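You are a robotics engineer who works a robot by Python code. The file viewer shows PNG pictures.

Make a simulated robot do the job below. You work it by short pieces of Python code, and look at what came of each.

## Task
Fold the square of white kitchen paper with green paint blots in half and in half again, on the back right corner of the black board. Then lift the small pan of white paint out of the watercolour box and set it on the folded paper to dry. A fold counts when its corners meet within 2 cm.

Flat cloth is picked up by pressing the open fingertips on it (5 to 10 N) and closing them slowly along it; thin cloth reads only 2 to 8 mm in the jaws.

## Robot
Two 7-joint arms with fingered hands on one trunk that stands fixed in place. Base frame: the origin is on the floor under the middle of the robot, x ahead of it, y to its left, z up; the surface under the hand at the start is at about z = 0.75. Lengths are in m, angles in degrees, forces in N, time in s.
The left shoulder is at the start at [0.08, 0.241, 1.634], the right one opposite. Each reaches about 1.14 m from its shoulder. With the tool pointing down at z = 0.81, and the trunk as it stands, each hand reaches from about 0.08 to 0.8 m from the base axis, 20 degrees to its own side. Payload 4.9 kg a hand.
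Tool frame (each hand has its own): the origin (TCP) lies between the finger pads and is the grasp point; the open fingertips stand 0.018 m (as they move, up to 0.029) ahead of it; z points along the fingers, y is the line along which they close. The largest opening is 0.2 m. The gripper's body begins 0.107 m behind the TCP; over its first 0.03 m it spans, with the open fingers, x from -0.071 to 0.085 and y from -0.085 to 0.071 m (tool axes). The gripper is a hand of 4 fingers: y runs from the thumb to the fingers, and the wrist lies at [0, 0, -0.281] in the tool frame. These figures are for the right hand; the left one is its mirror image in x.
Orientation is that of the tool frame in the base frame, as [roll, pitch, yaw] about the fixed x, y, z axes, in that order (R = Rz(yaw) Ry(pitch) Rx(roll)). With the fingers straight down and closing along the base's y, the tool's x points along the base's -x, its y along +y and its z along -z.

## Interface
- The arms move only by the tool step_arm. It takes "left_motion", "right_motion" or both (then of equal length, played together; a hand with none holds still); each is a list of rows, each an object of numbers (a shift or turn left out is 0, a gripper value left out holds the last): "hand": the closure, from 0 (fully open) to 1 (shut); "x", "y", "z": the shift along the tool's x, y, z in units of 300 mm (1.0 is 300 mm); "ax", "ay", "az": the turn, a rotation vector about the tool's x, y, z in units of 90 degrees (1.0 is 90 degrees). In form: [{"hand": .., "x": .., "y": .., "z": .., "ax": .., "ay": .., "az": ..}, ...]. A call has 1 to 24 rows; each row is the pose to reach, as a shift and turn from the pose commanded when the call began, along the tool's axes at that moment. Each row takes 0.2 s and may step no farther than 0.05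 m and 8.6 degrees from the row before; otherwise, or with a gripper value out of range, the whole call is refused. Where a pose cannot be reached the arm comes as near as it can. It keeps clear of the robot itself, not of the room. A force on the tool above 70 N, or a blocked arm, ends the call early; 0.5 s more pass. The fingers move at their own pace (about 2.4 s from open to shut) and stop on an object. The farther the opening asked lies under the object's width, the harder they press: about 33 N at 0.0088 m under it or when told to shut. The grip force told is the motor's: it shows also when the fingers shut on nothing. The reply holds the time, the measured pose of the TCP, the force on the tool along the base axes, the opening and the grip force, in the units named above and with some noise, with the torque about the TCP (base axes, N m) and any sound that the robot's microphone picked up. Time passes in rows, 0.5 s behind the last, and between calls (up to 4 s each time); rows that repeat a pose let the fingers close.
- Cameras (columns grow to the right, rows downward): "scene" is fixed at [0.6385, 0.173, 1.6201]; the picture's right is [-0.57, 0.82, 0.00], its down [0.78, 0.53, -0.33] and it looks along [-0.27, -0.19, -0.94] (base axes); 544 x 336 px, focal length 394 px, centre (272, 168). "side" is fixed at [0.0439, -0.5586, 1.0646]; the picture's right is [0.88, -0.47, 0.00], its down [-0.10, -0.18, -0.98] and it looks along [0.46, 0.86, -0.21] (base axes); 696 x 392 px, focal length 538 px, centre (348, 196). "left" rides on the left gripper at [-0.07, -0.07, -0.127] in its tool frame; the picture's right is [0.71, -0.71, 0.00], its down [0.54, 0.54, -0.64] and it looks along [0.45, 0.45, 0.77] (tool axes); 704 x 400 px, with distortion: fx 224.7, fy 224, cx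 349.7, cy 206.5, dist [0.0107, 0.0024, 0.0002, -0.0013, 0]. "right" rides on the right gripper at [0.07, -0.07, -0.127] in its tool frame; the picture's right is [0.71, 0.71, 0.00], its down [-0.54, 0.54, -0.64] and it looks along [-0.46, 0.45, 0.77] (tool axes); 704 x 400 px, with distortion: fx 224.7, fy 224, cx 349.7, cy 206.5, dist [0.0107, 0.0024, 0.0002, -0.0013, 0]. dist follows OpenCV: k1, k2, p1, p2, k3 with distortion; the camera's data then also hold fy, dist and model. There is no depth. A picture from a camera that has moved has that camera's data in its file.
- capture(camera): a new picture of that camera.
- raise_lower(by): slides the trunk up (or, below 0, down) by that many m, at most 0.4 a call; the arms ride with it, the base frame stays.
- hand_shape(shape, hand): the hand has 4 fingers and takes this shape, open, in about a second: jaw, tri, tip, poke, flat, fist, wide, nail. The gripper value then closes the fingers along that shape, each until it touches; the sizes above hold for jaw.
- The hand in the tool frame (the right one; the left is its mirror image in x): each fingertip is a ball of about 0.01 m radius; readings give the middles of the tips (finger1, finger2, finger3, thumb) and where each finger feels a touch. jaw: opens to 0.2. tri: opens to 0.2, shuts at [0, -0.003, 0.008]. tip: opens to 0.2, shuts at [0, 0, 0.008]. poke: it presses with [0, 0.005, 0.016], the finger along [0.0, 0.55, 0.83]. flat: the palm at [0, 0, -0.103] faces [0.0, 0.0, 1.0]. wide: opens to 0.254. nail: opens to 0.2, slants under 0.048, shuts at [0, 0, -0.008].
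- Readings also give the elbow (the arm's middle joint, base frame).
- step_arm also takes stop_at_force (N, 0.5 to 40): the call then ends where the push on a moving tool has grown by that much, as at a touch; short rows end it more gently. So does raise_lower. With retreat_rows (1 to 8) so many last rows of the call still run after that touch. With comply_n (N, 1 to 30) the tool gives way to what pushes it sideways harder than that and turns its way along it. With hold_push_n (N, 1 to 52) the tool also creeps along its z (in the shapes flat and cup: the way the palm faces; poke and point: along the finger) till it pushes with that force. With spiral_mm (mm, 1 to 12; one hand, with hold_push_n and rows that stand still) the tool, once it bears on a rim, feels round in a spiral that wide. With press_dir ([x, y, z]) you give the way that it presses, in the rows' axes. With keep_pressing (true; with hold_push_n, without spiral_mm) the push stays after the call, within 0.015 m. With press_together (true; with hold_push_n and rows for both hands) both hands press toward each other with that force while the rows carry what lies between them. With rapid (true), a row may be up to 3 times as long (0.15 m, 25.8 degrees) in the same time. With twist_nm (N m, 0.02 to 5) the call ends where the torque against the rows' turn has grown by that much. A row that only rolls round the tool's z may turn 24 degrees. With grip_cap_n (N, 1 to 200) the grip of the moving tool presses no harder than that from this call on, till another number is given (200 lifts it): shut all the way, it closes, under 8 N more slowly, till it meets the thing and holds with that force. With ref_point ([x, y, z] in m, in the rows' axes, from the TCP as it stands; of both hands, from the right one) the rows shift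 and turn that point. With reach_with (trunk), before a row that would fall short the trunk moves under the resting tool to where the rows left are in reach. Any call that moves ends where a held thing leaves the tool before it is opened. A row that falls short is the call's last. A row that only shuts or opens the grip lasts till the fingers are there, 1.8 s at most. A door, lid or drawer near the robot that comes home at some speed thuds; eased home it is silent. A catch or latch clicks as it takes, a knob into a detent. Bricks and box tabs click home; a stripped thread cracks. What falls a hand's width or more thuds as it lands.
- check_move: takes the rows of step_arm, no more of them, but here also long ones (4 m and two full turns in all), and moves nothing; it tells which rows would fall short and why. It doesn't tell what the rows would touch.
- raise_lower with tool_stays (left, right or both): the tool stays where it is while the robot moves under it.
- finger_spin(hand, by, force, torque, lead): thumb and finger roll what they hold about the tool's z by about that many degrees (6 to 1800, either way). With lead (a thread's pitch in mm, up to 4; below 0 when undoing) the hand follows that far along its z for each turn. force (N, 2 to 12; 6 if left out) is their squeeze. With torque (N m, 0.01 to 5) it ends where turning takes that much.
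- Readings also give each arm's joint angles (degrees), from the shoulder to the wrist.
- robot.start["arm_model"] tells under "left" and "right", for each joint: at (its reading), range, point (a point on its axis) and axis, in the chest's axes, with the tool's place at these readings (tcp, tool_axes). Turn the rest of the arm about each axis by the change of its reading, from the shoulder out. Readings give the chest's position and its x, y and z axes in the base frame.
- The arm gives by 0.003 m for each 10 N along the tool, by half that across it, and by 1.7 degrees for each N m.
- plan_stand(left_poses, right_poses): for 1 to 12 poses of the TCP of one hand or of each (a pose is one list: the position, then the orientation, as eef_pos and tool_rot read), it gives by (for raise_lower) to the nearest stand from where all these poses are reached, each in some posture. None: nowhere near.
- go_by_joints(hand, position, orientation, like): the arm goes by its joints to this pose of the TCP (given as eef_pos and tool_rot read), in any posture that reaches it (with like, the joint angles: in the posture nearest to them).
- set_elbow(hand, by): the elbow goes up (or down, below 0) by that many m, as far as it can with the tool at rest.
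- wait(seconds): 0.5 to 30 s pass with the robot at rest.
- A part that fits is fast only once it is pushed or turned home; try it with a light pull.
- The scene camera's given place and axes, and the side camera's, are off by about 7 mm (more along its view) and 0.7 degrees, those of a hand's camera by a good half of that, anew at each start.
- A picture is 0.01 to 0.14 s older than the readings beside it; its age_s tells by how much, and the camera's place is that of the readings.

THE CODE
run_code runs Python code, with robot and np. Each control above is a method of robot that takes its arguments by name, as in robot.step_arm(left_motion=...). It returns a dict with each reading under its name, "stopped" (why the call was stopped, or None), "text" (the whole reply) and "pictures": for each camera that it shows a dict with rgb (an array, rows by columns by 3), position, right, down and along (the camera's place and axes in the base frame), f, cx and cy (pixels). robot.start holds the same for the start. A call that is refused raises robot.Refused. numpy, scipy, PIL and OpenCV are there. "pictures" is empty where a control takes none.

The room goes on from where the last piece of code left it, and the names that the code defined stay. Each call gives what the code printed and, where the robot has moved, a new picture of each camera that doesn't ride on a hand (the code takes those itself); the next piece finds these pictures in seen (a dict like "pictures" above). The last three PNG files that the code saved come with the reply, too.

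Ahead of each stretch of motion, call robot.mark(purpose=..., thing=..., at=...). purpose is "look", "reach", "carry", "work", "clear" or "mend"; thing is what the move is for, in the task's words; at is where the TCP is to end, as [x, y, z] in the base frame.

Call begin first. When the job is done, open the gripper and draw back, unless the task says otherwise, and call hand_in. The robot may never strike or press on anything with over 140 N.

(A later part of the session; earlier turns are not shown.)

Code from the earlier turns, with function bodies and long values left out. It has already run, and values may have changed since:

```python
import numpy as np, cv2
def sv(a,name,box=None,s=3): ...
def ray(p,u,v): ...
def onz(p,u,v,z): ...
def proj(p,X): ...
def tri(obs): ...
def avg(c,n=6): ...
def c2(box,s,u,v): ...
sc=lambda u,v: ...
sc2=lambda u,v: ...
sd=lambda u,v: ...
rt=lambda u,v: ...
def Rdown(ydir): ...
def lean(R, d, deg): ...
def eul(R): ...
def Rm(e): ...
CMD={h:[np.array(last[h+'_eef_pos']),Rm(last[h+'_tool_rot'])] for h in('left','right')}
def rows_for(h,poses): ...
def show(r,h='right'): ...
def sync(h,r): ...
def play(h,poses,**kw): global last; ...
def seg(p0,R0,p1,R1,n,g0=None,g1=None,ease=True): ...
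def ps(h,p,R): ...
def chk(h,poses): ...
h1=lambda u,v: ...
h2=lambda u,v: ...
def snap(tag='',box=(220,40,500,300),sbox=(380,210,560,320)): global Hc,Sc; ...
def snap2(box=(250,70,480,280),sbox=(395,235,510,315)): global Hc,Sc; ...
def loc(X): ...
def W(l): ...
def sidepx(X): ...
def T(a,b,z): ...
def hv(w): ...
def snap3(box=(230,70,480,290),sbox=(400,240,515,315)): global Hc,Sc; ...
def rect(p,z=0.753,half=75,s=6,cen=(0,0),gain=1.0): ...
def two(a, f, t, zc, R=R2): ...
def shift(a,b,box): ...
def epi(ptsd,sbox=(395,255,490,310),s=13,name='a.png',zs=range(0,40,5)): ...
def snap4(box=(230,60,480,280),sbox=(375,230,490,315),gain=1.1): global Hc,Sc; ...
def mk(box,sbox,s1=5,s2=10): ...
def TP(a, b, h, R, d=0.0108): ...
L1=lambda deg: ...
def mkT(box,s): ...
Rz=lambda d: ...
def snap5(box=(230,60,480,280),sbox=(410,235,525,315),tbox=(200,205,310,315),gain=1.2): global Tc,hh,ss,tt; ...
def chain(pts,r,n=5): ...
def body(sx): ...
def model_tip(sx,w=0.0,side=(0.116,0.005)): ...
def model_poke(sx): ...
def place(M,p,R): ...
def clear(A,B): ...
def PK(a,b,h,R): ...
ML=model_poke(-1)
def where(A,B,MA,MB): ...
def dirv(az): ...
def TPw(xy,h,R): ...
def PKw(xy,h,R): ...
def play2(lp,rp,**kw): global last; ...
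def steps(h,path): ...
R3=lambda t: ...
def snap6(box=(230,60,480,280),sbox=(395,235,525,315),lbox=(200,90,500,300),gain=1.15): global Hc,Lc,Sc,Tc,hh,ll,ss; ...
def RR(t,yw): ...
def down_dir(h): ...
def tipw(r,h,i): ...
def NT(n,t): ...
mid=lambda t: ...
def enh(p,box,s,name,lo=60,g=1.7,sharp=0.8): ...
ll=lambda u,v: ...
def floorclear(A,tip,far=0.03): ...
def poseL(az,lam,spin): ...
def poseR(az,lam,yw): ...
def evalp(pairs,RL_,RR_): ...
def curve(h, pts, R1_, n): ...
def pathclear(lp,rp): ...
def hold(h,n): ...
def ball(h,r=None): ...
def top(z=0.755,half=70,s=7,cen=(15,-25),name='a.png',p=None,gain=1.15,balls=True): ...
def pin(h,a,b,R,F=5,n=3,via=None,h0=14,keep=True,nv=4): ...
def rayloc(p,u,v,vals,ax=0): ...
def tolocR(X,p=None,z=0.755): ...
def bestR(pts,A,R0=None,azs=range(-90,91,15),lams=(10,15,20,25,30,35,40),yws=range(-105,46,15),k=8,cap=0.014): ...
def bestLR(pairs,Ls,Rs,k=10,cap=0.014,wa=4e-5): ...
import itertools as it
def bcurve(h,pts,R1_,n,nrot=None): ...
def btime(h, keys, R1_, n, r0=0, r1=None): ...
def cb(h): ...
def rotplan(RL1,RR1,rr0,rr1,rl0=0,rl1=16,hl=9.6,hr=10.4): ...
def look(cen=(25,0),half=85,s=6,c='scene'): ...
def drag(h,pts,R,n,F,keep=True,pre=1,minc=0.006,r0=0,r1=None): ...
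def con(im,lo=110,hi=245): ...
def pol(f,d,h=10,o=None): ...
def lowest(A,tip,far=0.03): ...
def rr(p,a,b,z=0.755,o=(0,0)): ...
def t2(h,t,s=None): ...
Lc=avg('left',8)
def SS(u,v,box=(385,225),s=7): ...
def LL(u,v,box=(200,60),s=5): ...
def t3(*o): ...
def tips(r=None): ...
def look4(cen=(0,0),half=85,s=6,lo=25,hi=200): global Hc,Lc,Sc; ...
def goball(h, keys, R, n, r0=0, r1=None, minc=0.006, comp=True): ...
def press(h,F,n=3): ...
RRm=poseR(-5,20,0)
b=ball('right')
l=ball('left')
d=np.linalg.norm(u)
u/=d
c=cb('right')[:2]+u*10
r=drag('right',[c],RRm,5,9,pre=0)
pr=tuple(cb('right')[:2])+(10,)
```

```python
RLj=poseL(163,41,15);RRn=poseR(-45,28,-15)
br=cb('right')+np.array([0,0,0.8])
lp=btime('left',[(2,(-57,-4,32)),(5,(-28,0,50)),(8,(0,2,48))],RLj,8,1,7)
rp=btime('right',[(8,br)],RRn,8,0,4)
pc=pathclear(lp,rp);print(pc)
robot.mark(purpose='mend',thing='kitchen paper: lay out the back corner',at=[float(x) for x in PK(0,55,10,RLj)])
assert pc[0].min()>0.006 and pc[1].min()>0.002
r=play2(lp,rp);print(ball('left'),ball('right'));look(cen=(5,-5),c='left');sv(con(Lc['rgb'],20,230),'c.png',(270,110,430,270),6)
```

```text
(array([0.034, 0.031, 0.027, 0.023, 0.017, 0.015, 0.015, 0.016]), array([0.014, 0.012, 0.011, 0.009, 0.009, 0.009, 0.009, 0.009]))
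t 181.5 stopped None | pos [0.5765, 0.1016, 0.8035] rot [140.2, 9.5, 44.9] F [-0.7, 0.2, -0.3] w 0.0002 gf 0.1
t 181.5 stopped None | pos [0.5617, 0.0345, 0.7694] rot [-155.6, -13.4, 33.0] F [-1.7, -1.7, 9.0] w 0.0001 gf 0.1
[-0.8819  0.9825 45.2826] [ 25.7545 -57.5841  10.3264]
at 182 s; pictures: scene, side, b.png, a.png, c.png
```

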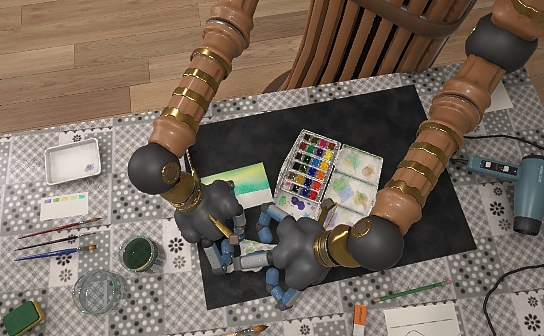

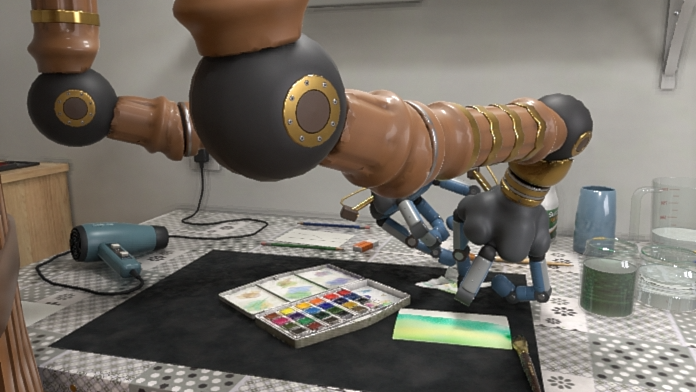

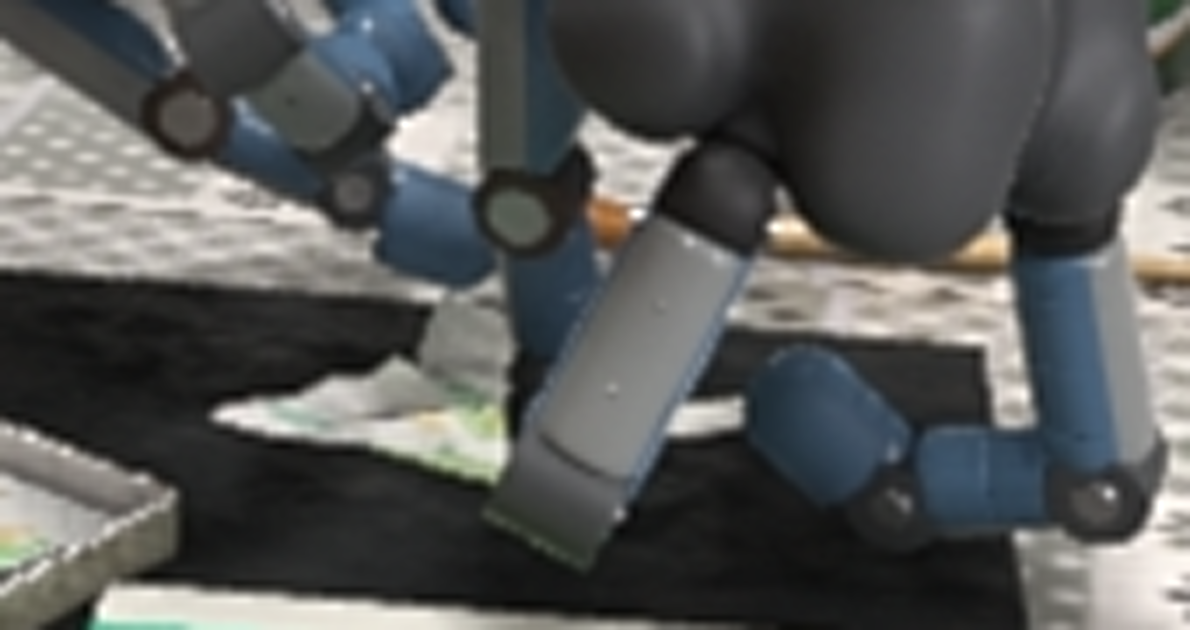

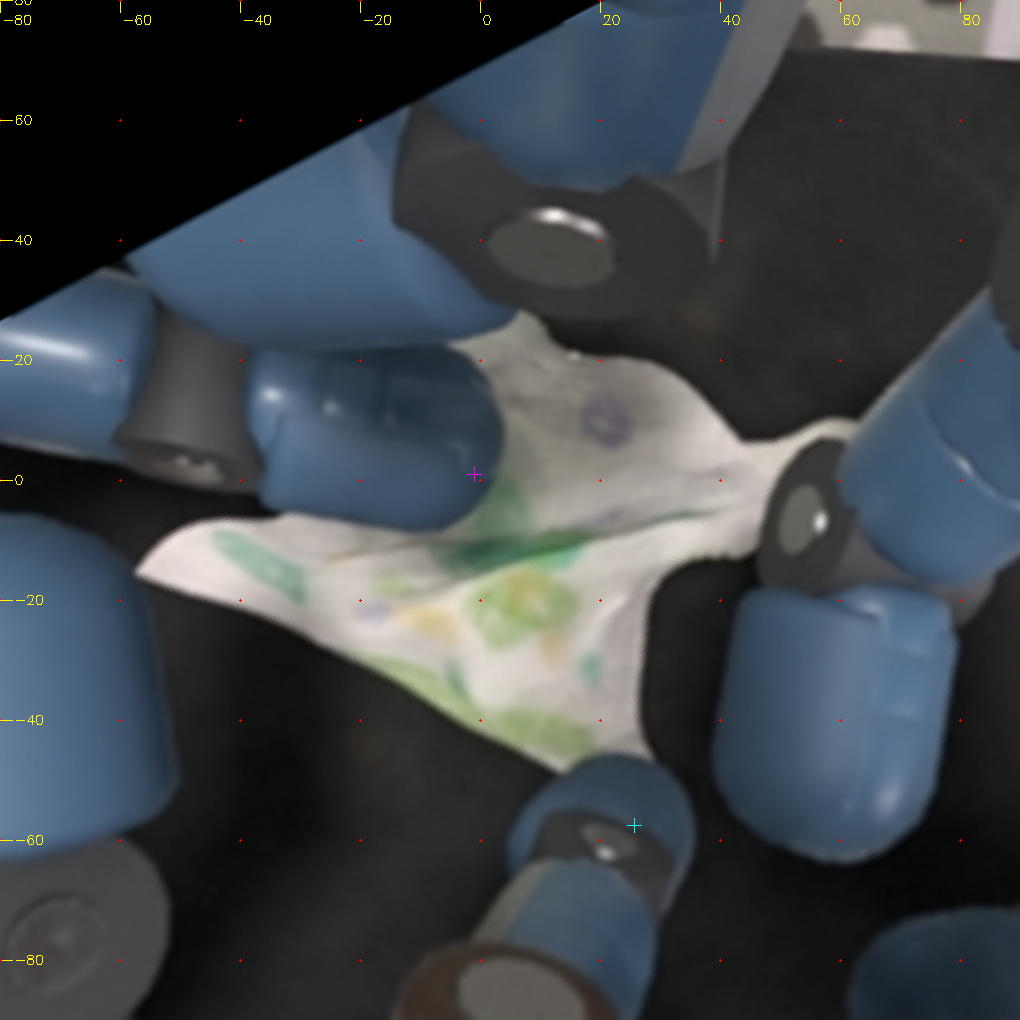

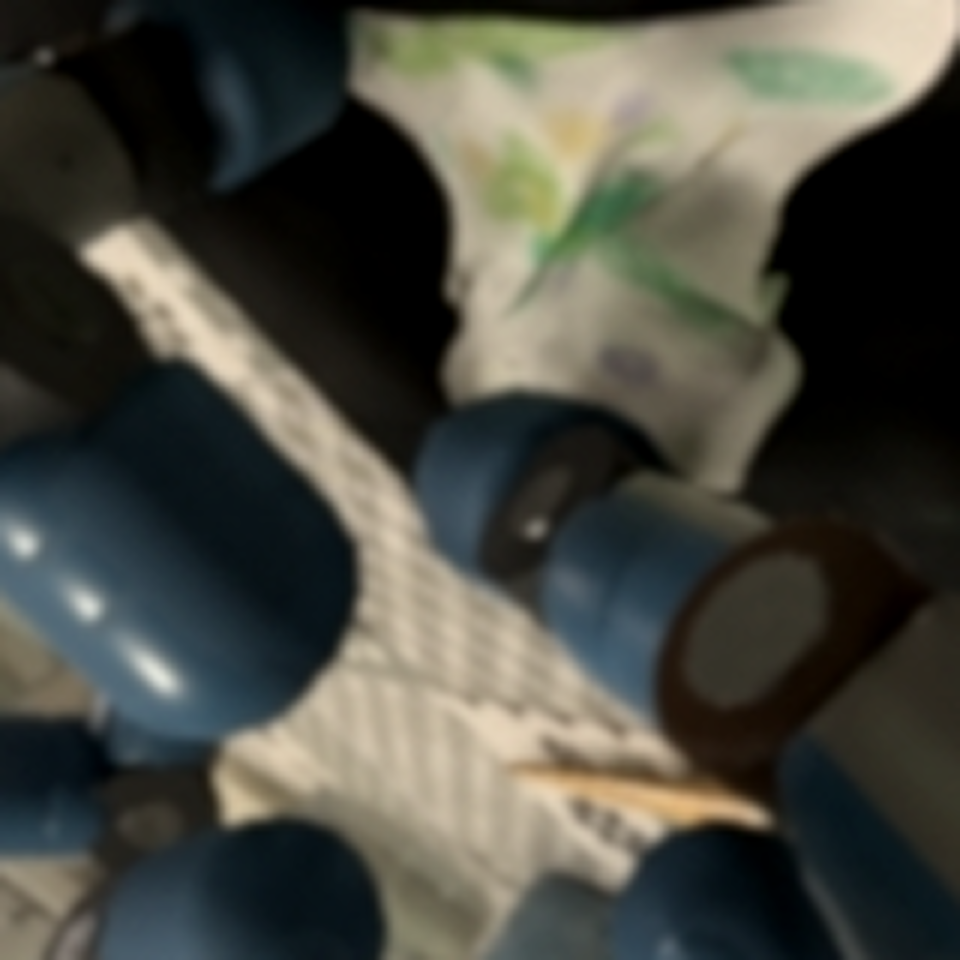

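```python
r=goball('left',[(3,(4,1,17)),(5,(2,10,14)),(7,(-1,20,13)),(9,(-4,28,12))],RLj,9)
look(cen=(5,-5),c='left');sv(con(Lc['rgb'],20,230),'c.png',(270,110,430,270),6)
```

```text
clear 0.015 0.009 (np.float64(0.014), np.float64(0.0))
t 183.7 stopped None | pos [0.5909, 0.1251, 0.7666] rot [140.2, 9.5, 44.9] F [0.5, 0.0, 0.6] w 0.0002 gf 0.0
[-4.6353 28.2868  8.3826] [ 23.4984 -55.9391   9.2561] [0.8, -3.5, 9.1]
at 184 s; pictures: scene, side, b.png, a.png, c.png
```

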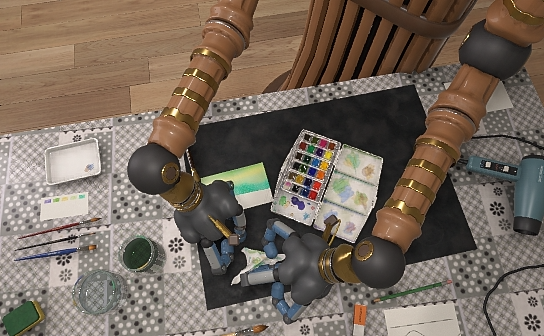

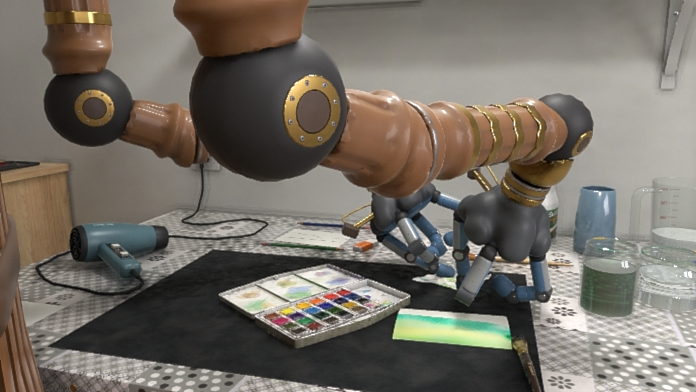

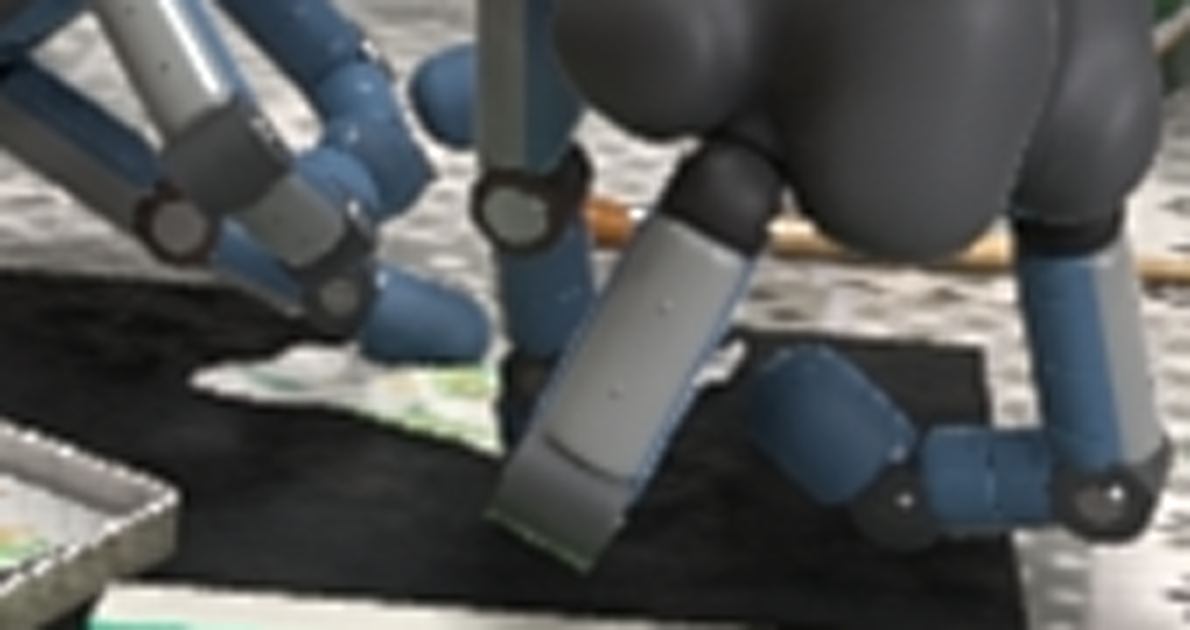

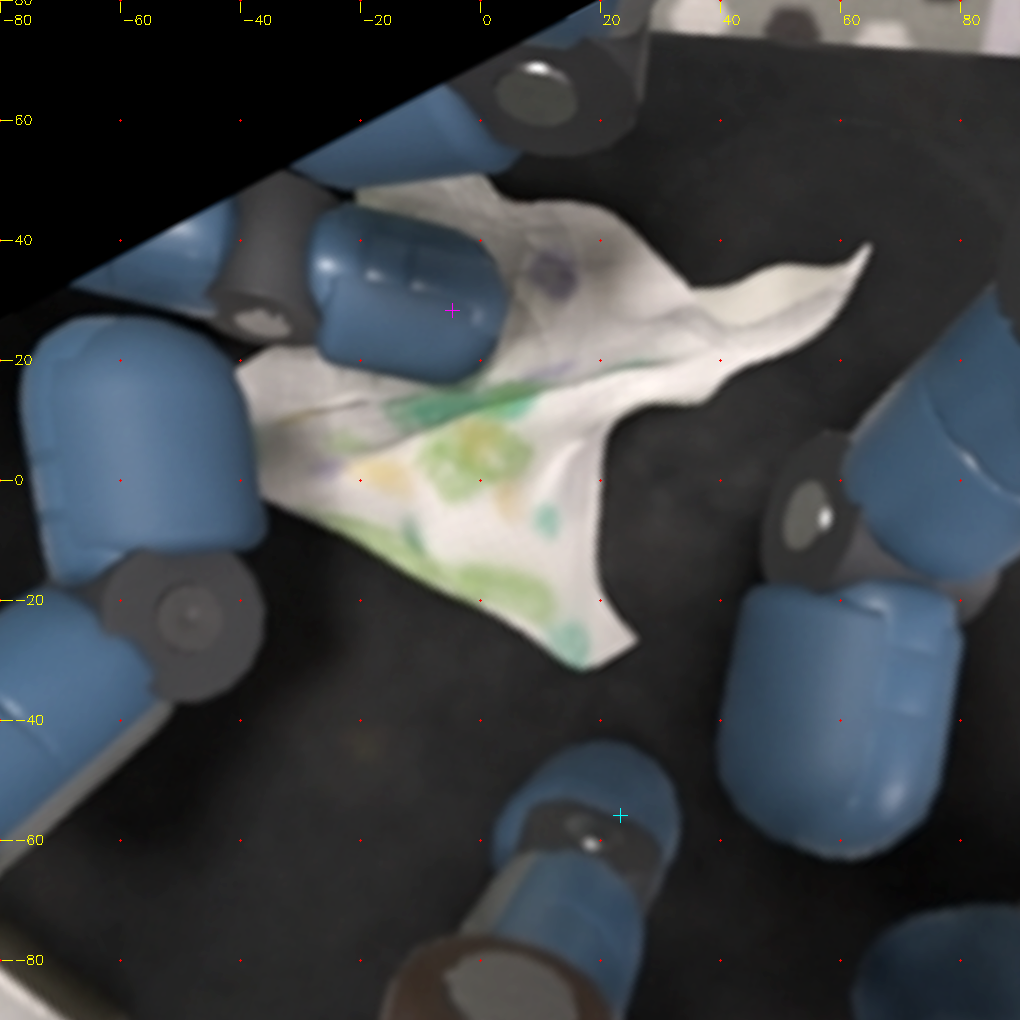

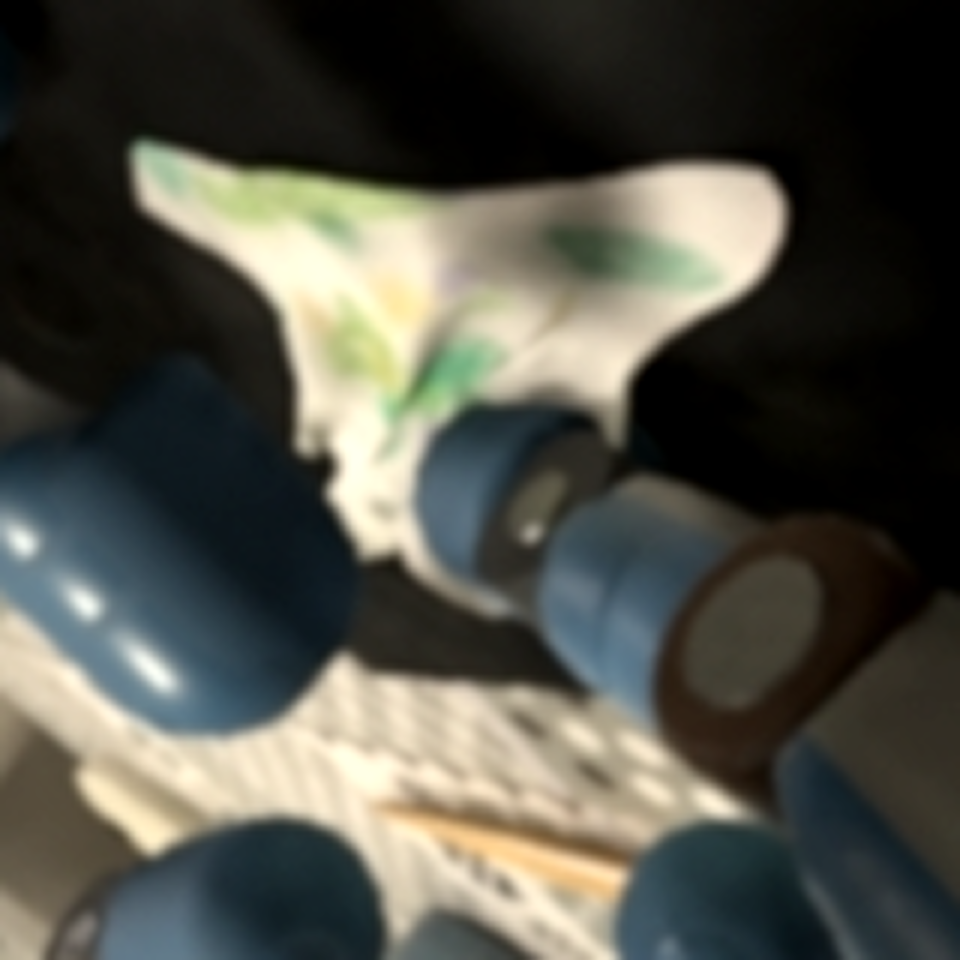

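```python
r=press('left',8,3)
robot.mark(purpose='mend',thing='kitchen paper: draw the front corner out',at=[float(x) for x in PK(24,-46,10,RRn)])
r=goball('right',[(2,(23,-50,26)),(4,(17,-26,28)),(6,(16,-23,12))],RRn,6)
r=press('right',7,3)
look(cen=(5,5),c='left');sv(con(Lc['rgb'],20,230),'c.png',(270,110,430,270),6)
```

```text
t 184.8 stopped None | pos [0.5922, 0.1252, 0.7655] rot [140.0, 9.4, 45.0] F [-1.8, 0.2, 2.7] w 0.0002 gf 0.0
[-2.7827 29.3228 11.577 ] [ 22.2463 -55.3939   9.7715]
clear 0.006 0.007 (np.float64(0.013), np.float64(0.0))
Traceback (most recent call last):
  File "code131", line 4, in <module>
    r=goball('right',[(2,(23,-50,26)),(4,(17,-26,28)),(6,(16,-23,12))],RRn,6)
  File "code120", line 9, in goball
    assert pc[0].min()>minc and pc[1].min()>0.001 and s[1]<8.5
           ^^^^^^^^^^^^^^^^^^^^^^^^^^^^^^^^^^^^^^^^^^^^^^^^^^^
AssertionError
at 185 s; pictures: scene, side
```

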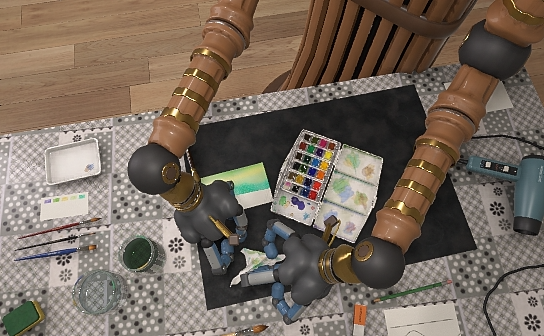

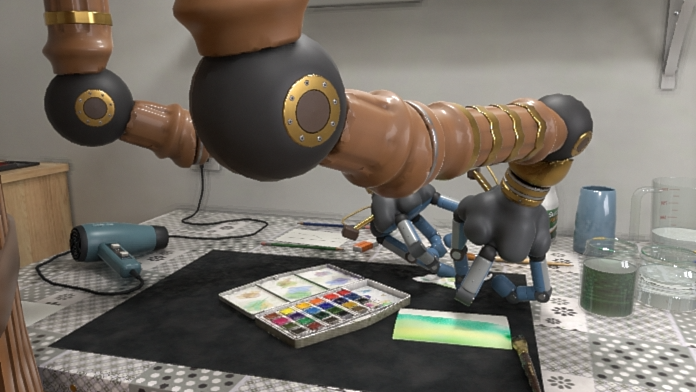

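```python
bestR([(18,-28,26),(16,-23,10),(26,-50,10)],place(ML,*CMD['left']),azs=range(-90,1,15),lams=(24,28,31),yws=range(-60,16,15),k=5)
```

```text
(np.float64(0.0136), 0.014, 0.01, -60, 31, -15, 8, 16, 16)
(np.float64(0.0132), 0.018, 0.011, -45, 24, -30, 15, 11, 0)
(np.float64(0.0132), 0.016, 0.009, -60, 28, -30, 14, 14, 6)
(np.float64(0.0131), 0.02, 0.01, -30, 24, -30, 18, 8, -4)
(np.float64(0.0131), 0.014, 0.013, -60, 24, -30, 15, 16, 3)
at 185 s; pictures: none, as the robot has not moved
```

```python
RRo=poseR(-48,25,-30)
r=goball('right',[(2,(23,-50,26)),(4,(17,-27,26)),(6,(16,-23,12))],RRo,6,0,3)
r=press('right',7,3)
look(cen=(5,5),c='left');sv(con(Lc['rgb'],20,230),'c.png',(270,110,430,270),6)
```

```text
clear 0.015 0.007 (np.float64(0.012), np.float64(5.7))
t 186.5 stopped None | pos [0.5752, 0.0656, 0.7681] rot [-156.4, -7.4, 19.3] F [0.9, 0.4, 2.3] w 0.0001 gf 0.1
[-2.9663 29.6905 10.2044] [ 14.306  -23.5483   8.8266] [1.5, -1.0, 9.1]
t 187.3 stopped None | pos [0.5757, 0.0658, 0.768] rot [-156.3, -7.5, 19.4] F [-1.0, -1.5, 7.4] w 0.0001 gf 0.0
[-2.3743 29.3634  9.6535] [ 14.5566 -23.0626   8.734 ]
at 187 s; pictures: scene, side, b.png, a.png, c.png
```

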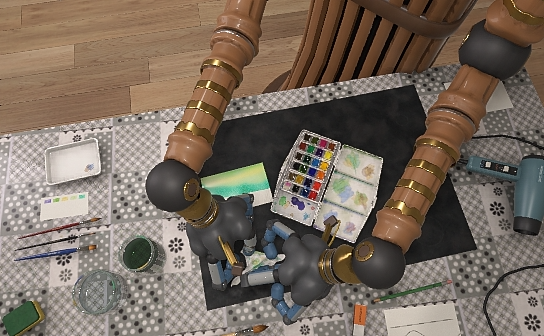

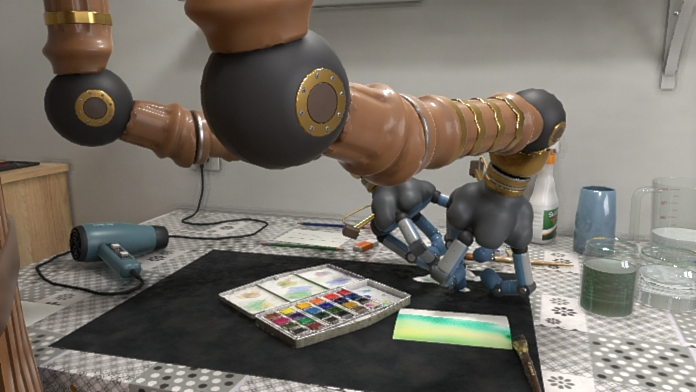

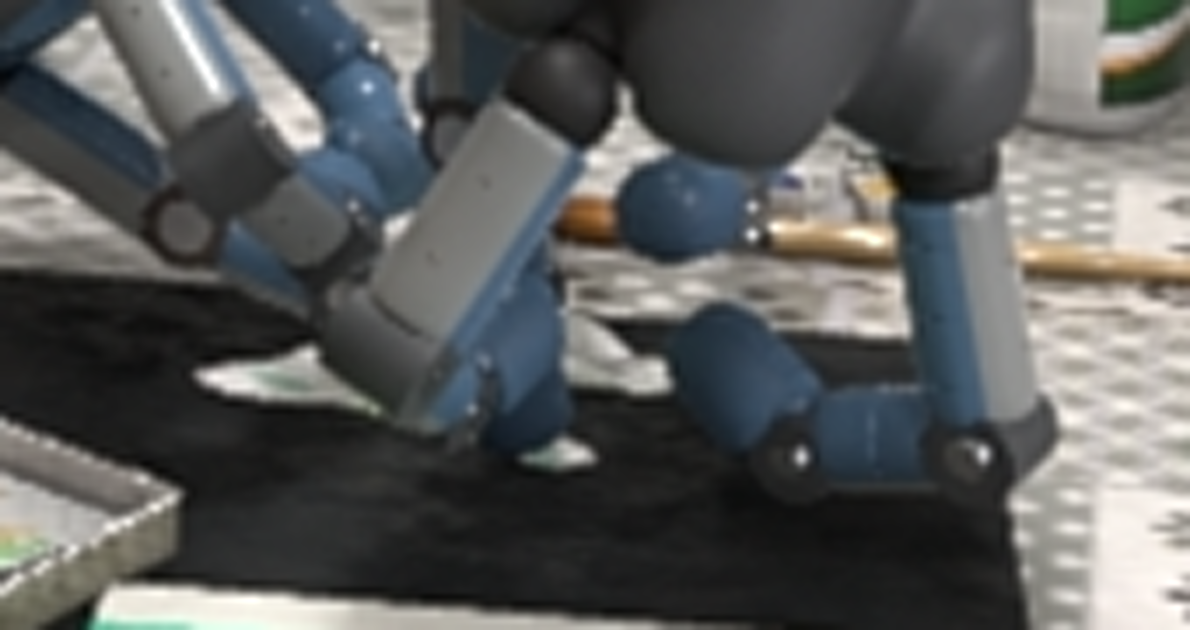

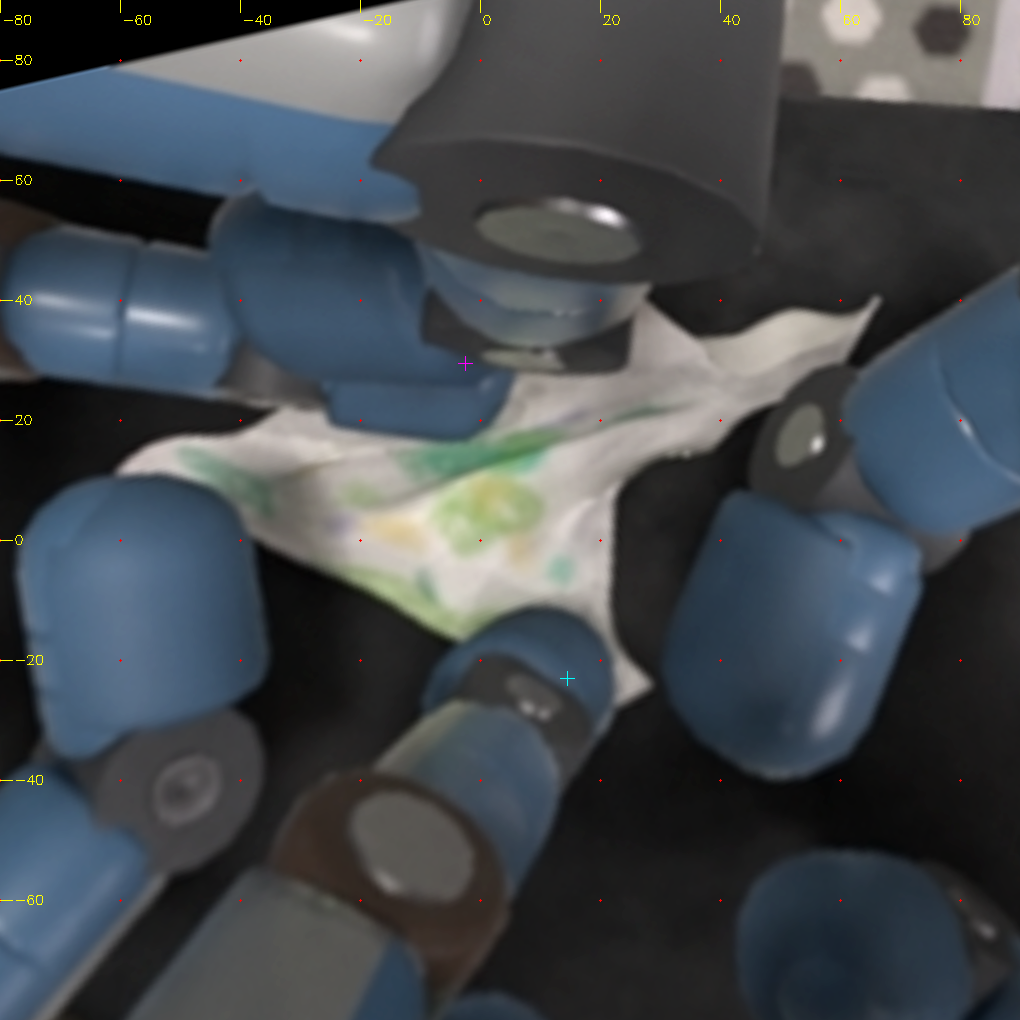

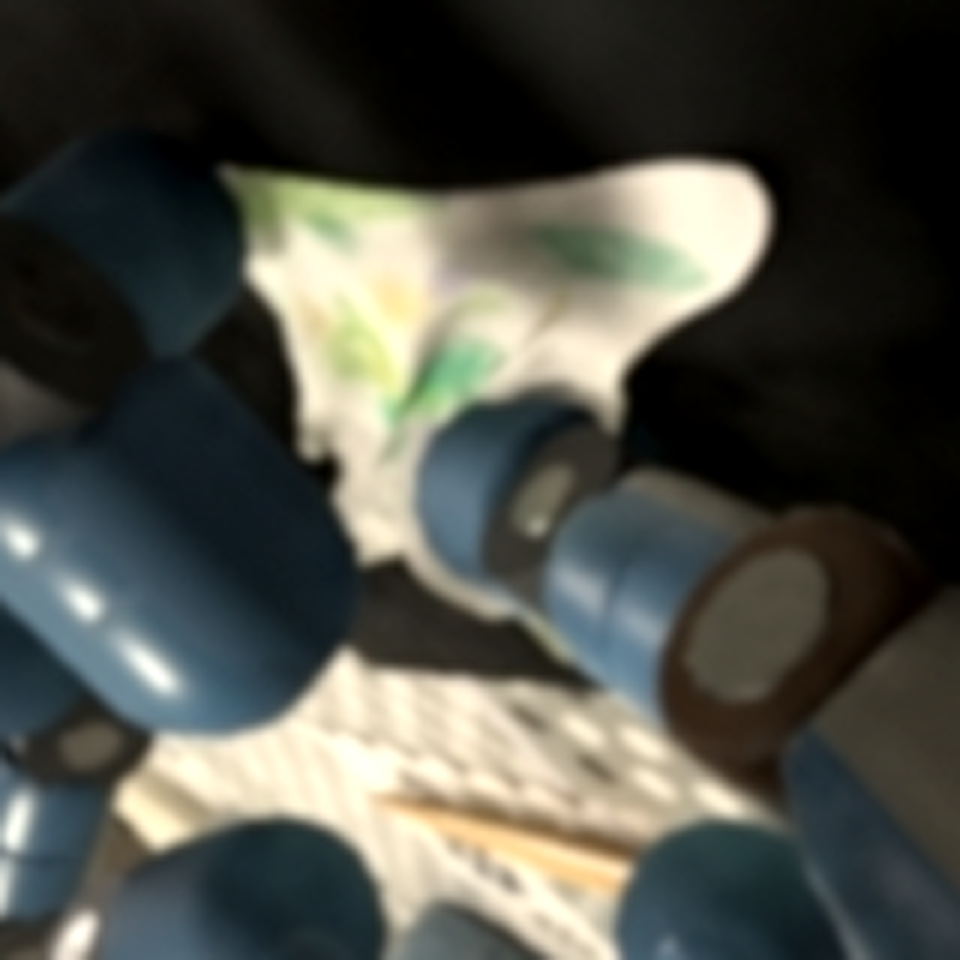

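```python
c=cb('right')[:2]+22*np.array([np.cos(np.radians(-66)),np.sin(np.radians(-66))])
r=drag('right',[c],RRo,7,7,pre=0)
look(cen=(5,5),c='left');sv(con(Lc['rgb'],20,230),'c.png',(270,110,430,270),6)
```

```text
clear 0.018 0.007 (np.float64(0.004), np.float64(0.1))
t 189.3 stopped None | pos [0.5698, 0.0467, 0.7689] rot [-156.2, -7.6, 19.3] F [0.2, 1.8, 7.0] w 0.0001 gf 0.1
[-2.5896 29.4443 10.0461] [ 22.0968 -41.5567   9.6414] [0.0, -0.4, 7.0]
at 190 s; pictures: scene, side, b.png, a.png, c.png
```

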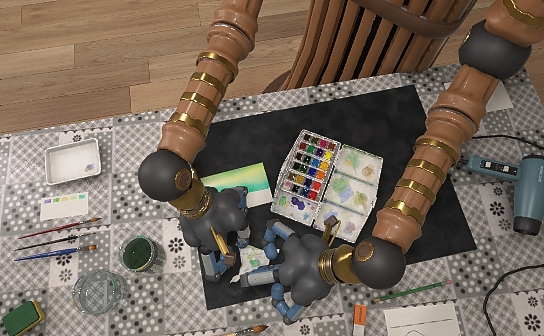

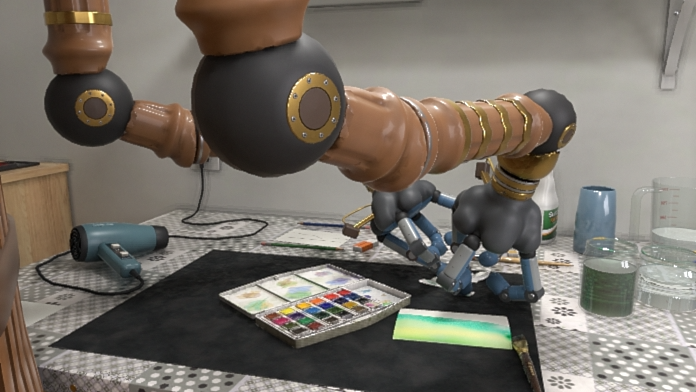

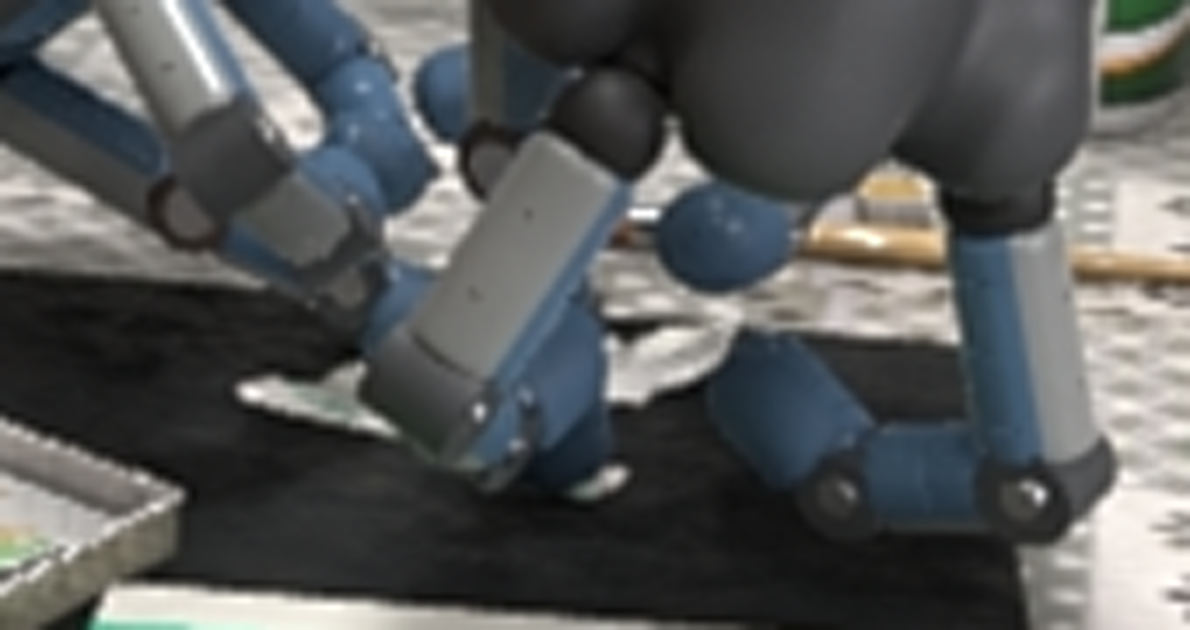

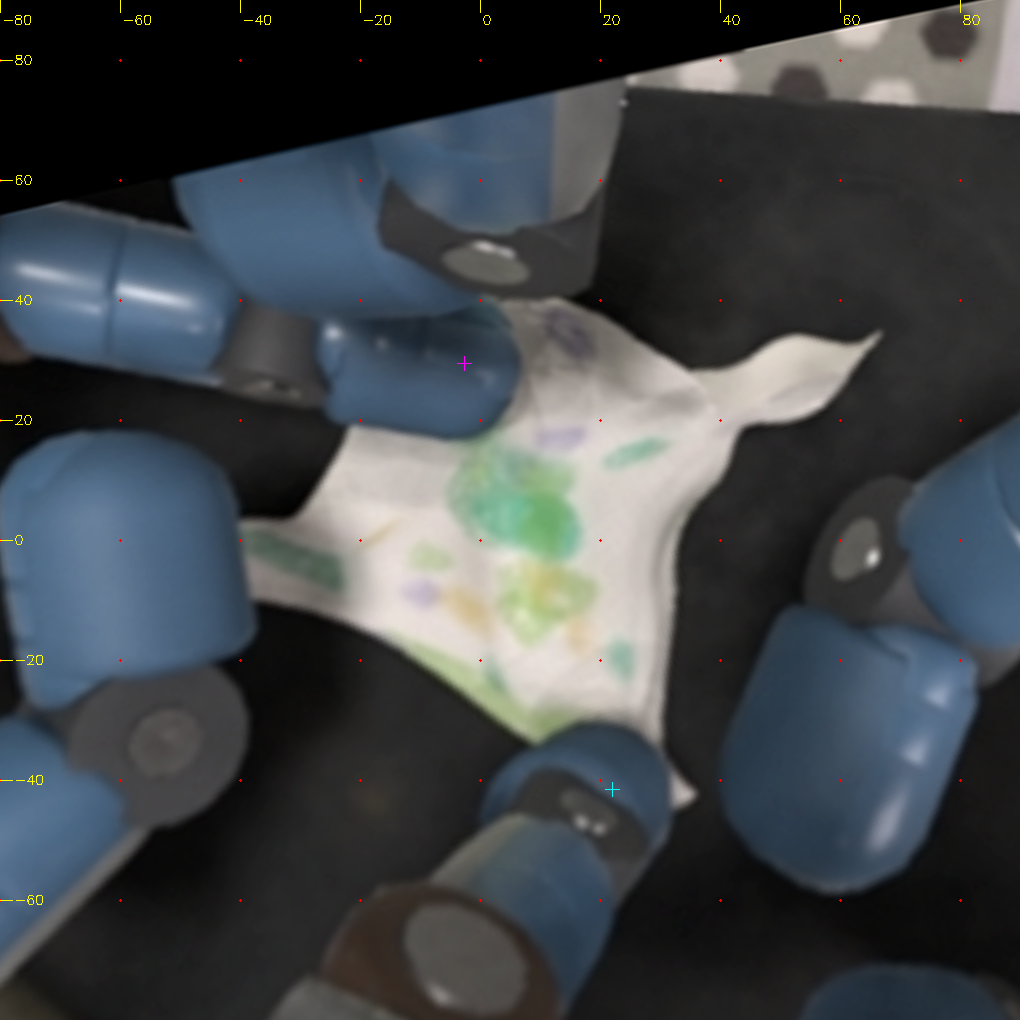

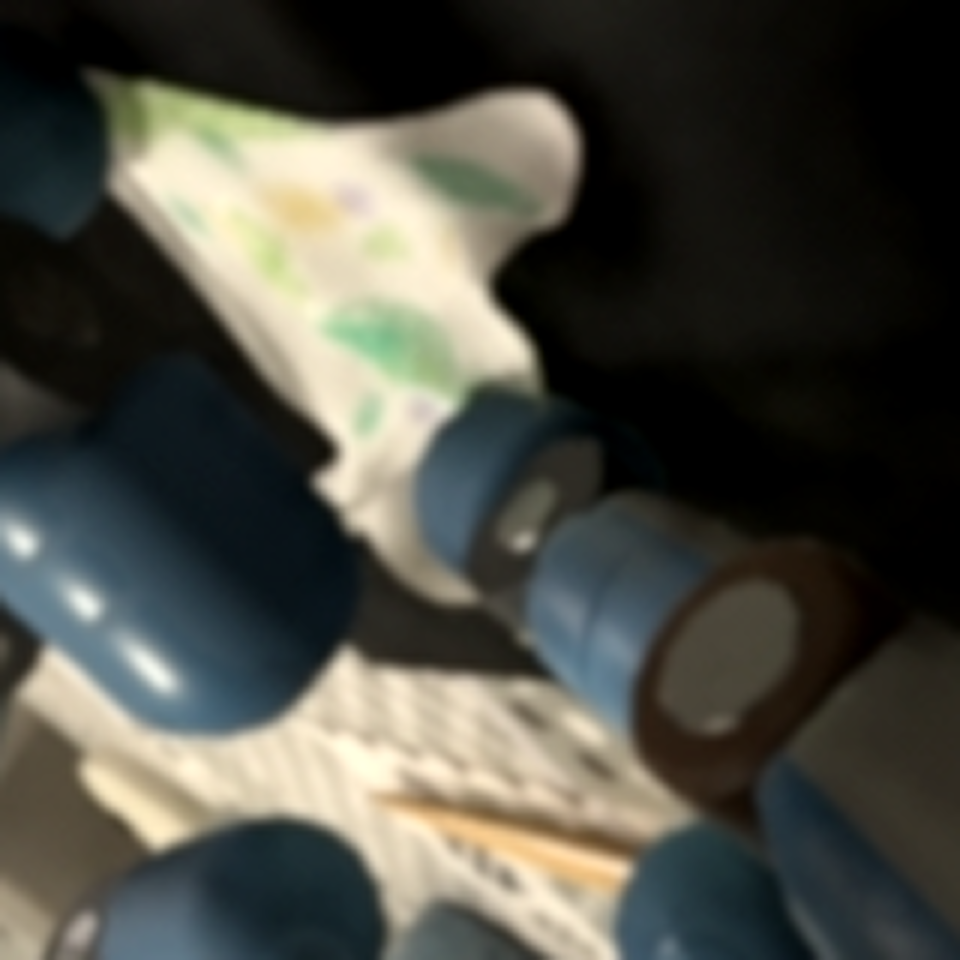

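```python
c=cb('right')[:2]+13*np.array([np.cos(np.radians(-68)),np.sin(np.radians(-68))])
r=drag('right',[c],RRo,5,7,pre=0)
look(cen=(5,5),c='left');sv(con(Lc['rgb'],20,230),'c.png',(270,110,430,270),6)
```

```text
clear 0.031 0.007 (np.float64(0.003), np.float64(0.1))
t 191.0 stopped None | pos [0.5661, 0.0343, 0.7686] rot [-156.0, -7.4, 18.8] F [0.9, 2.8, 5.4] w 0.0001 gf 0.0
[-1.8925 28.5934 10.8461] [ 27.0808 -53.4883   9.3462] [-0.7, -1.6, 8.3]
at 191 s; pictures: scene, side, b.png, a.png, c.png
```

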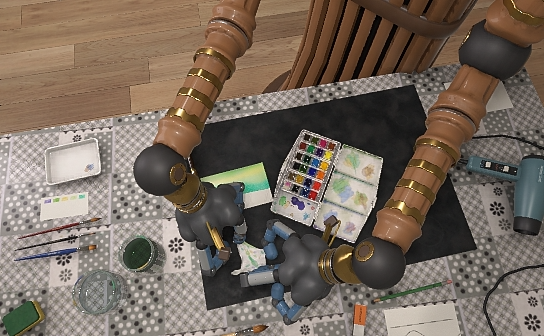

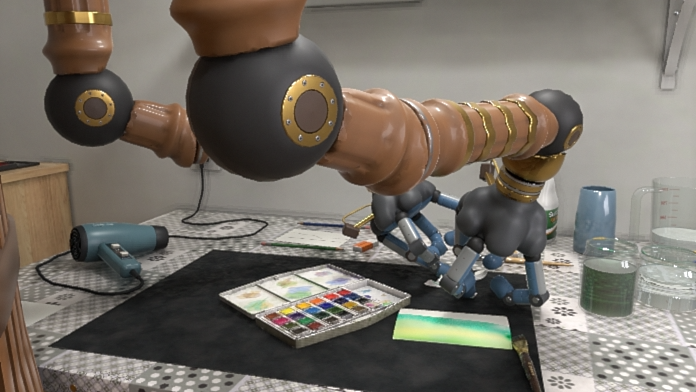

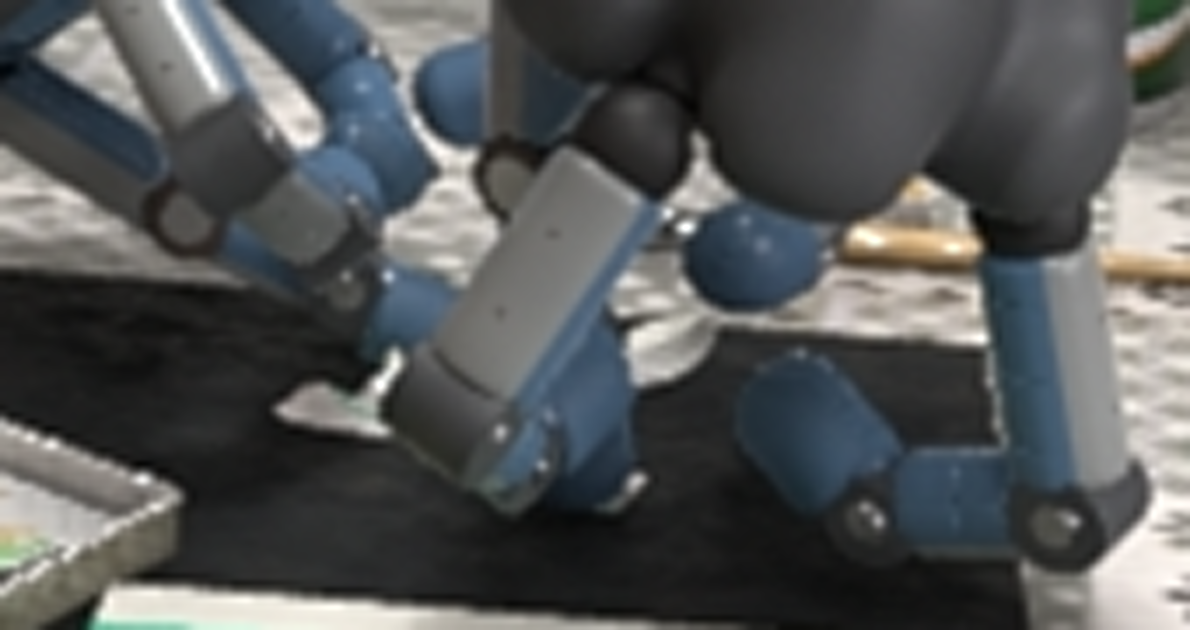

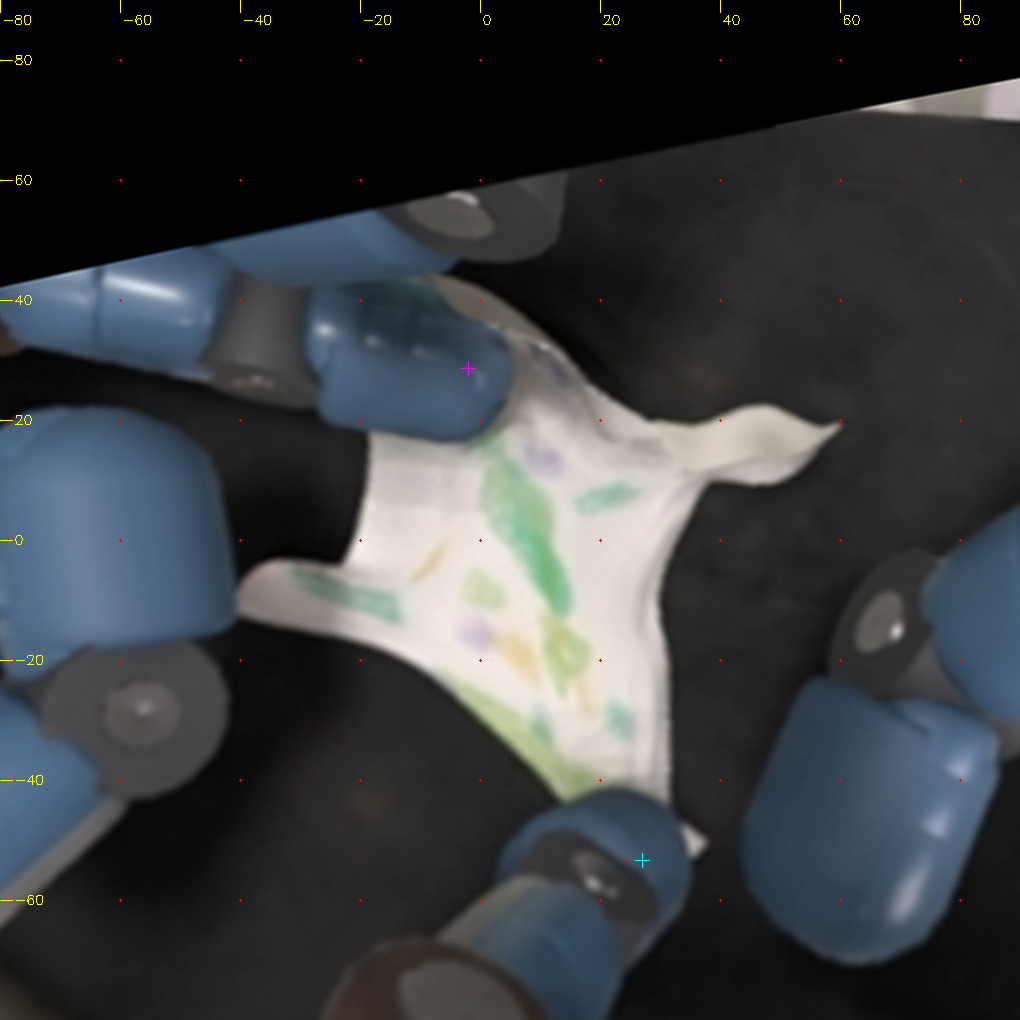

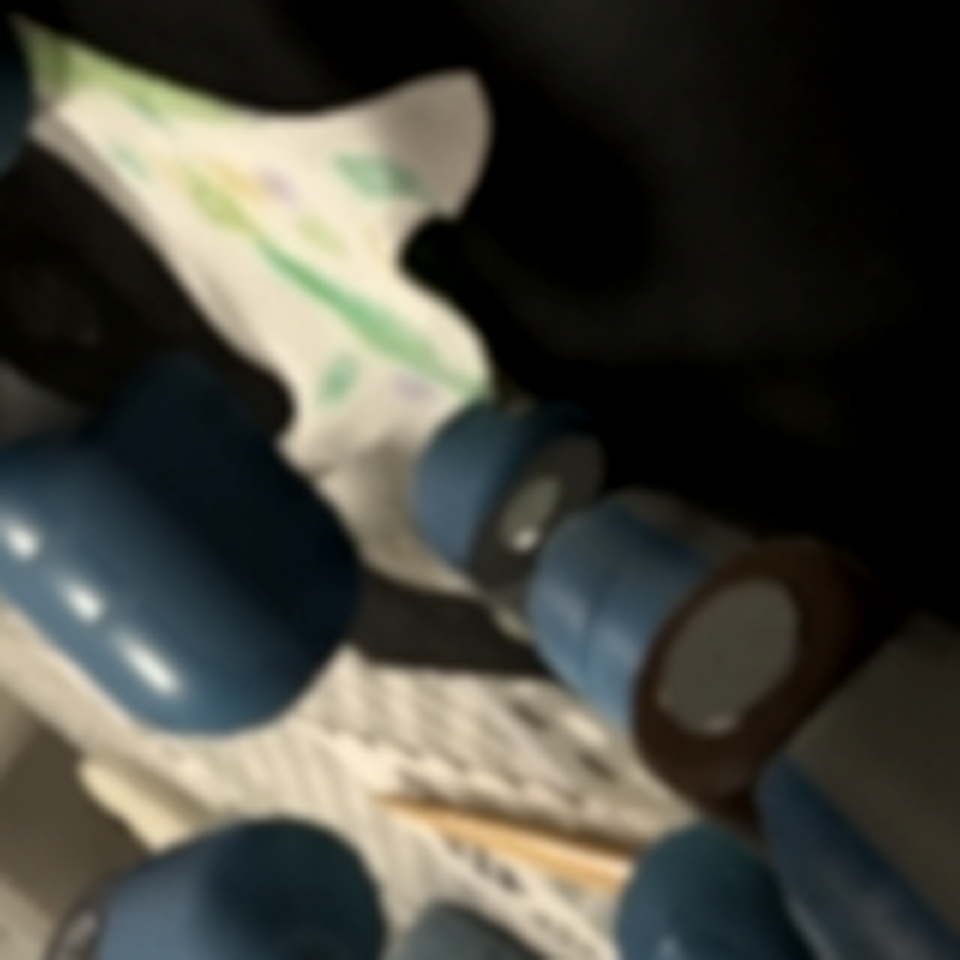

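```python
RRp=poseR(-30,20,-15)
br=cb('right');bl=cb('left')
rp=btime('right',[(1,br+np.array([-1.5,3.5,1])),(3,br+np.array([0,0,25])),(7,(62,-48,62))],RRp,7,2,7)
lp=btime('left',[(1,bl),(3,bl+np.array([-3,-3,14])),(7,(-62,40,58))],poseL(150,41,5),7,2,7)
pc=pathclear(lp,rp);print(pc)
robot.mark(purpose='mend',thing='kitchen paper: let go',at=[float(x) for x in rp[-1][0]])
assert pc[0].min()>0.006 and pc[1].min()>0.001
r=play2(lp,rp);look(cen=(5,0));sv(con(Lc['rgb'],20,230),'b.png',(250,100,410,260),6)
```

```text
(array([0.037, 0.039, 0.045, 0.049, 0.056, 0.065, 0.083]), array([0.007, 0.012, 0.021, 0.029, 0.032, 0.017, 0.003]))
t 192.9 stopped None | pos [0.5542, 0.1724, 0.8142] rot [139.1, 3.2, 24.2] F [-0.3, 0.0, 0.2] w 0.0002 gf 0.0
t 192.9 stopped None | pos [0.5953, 0.0172, 0.8201] rot [-160.7, -4.9, 35.0] F [-0.1, 0.7, -0.3] w 0.0001 gf 0.2
at 193 s; pictures: scene, side, a.png, c.png, b.png
```

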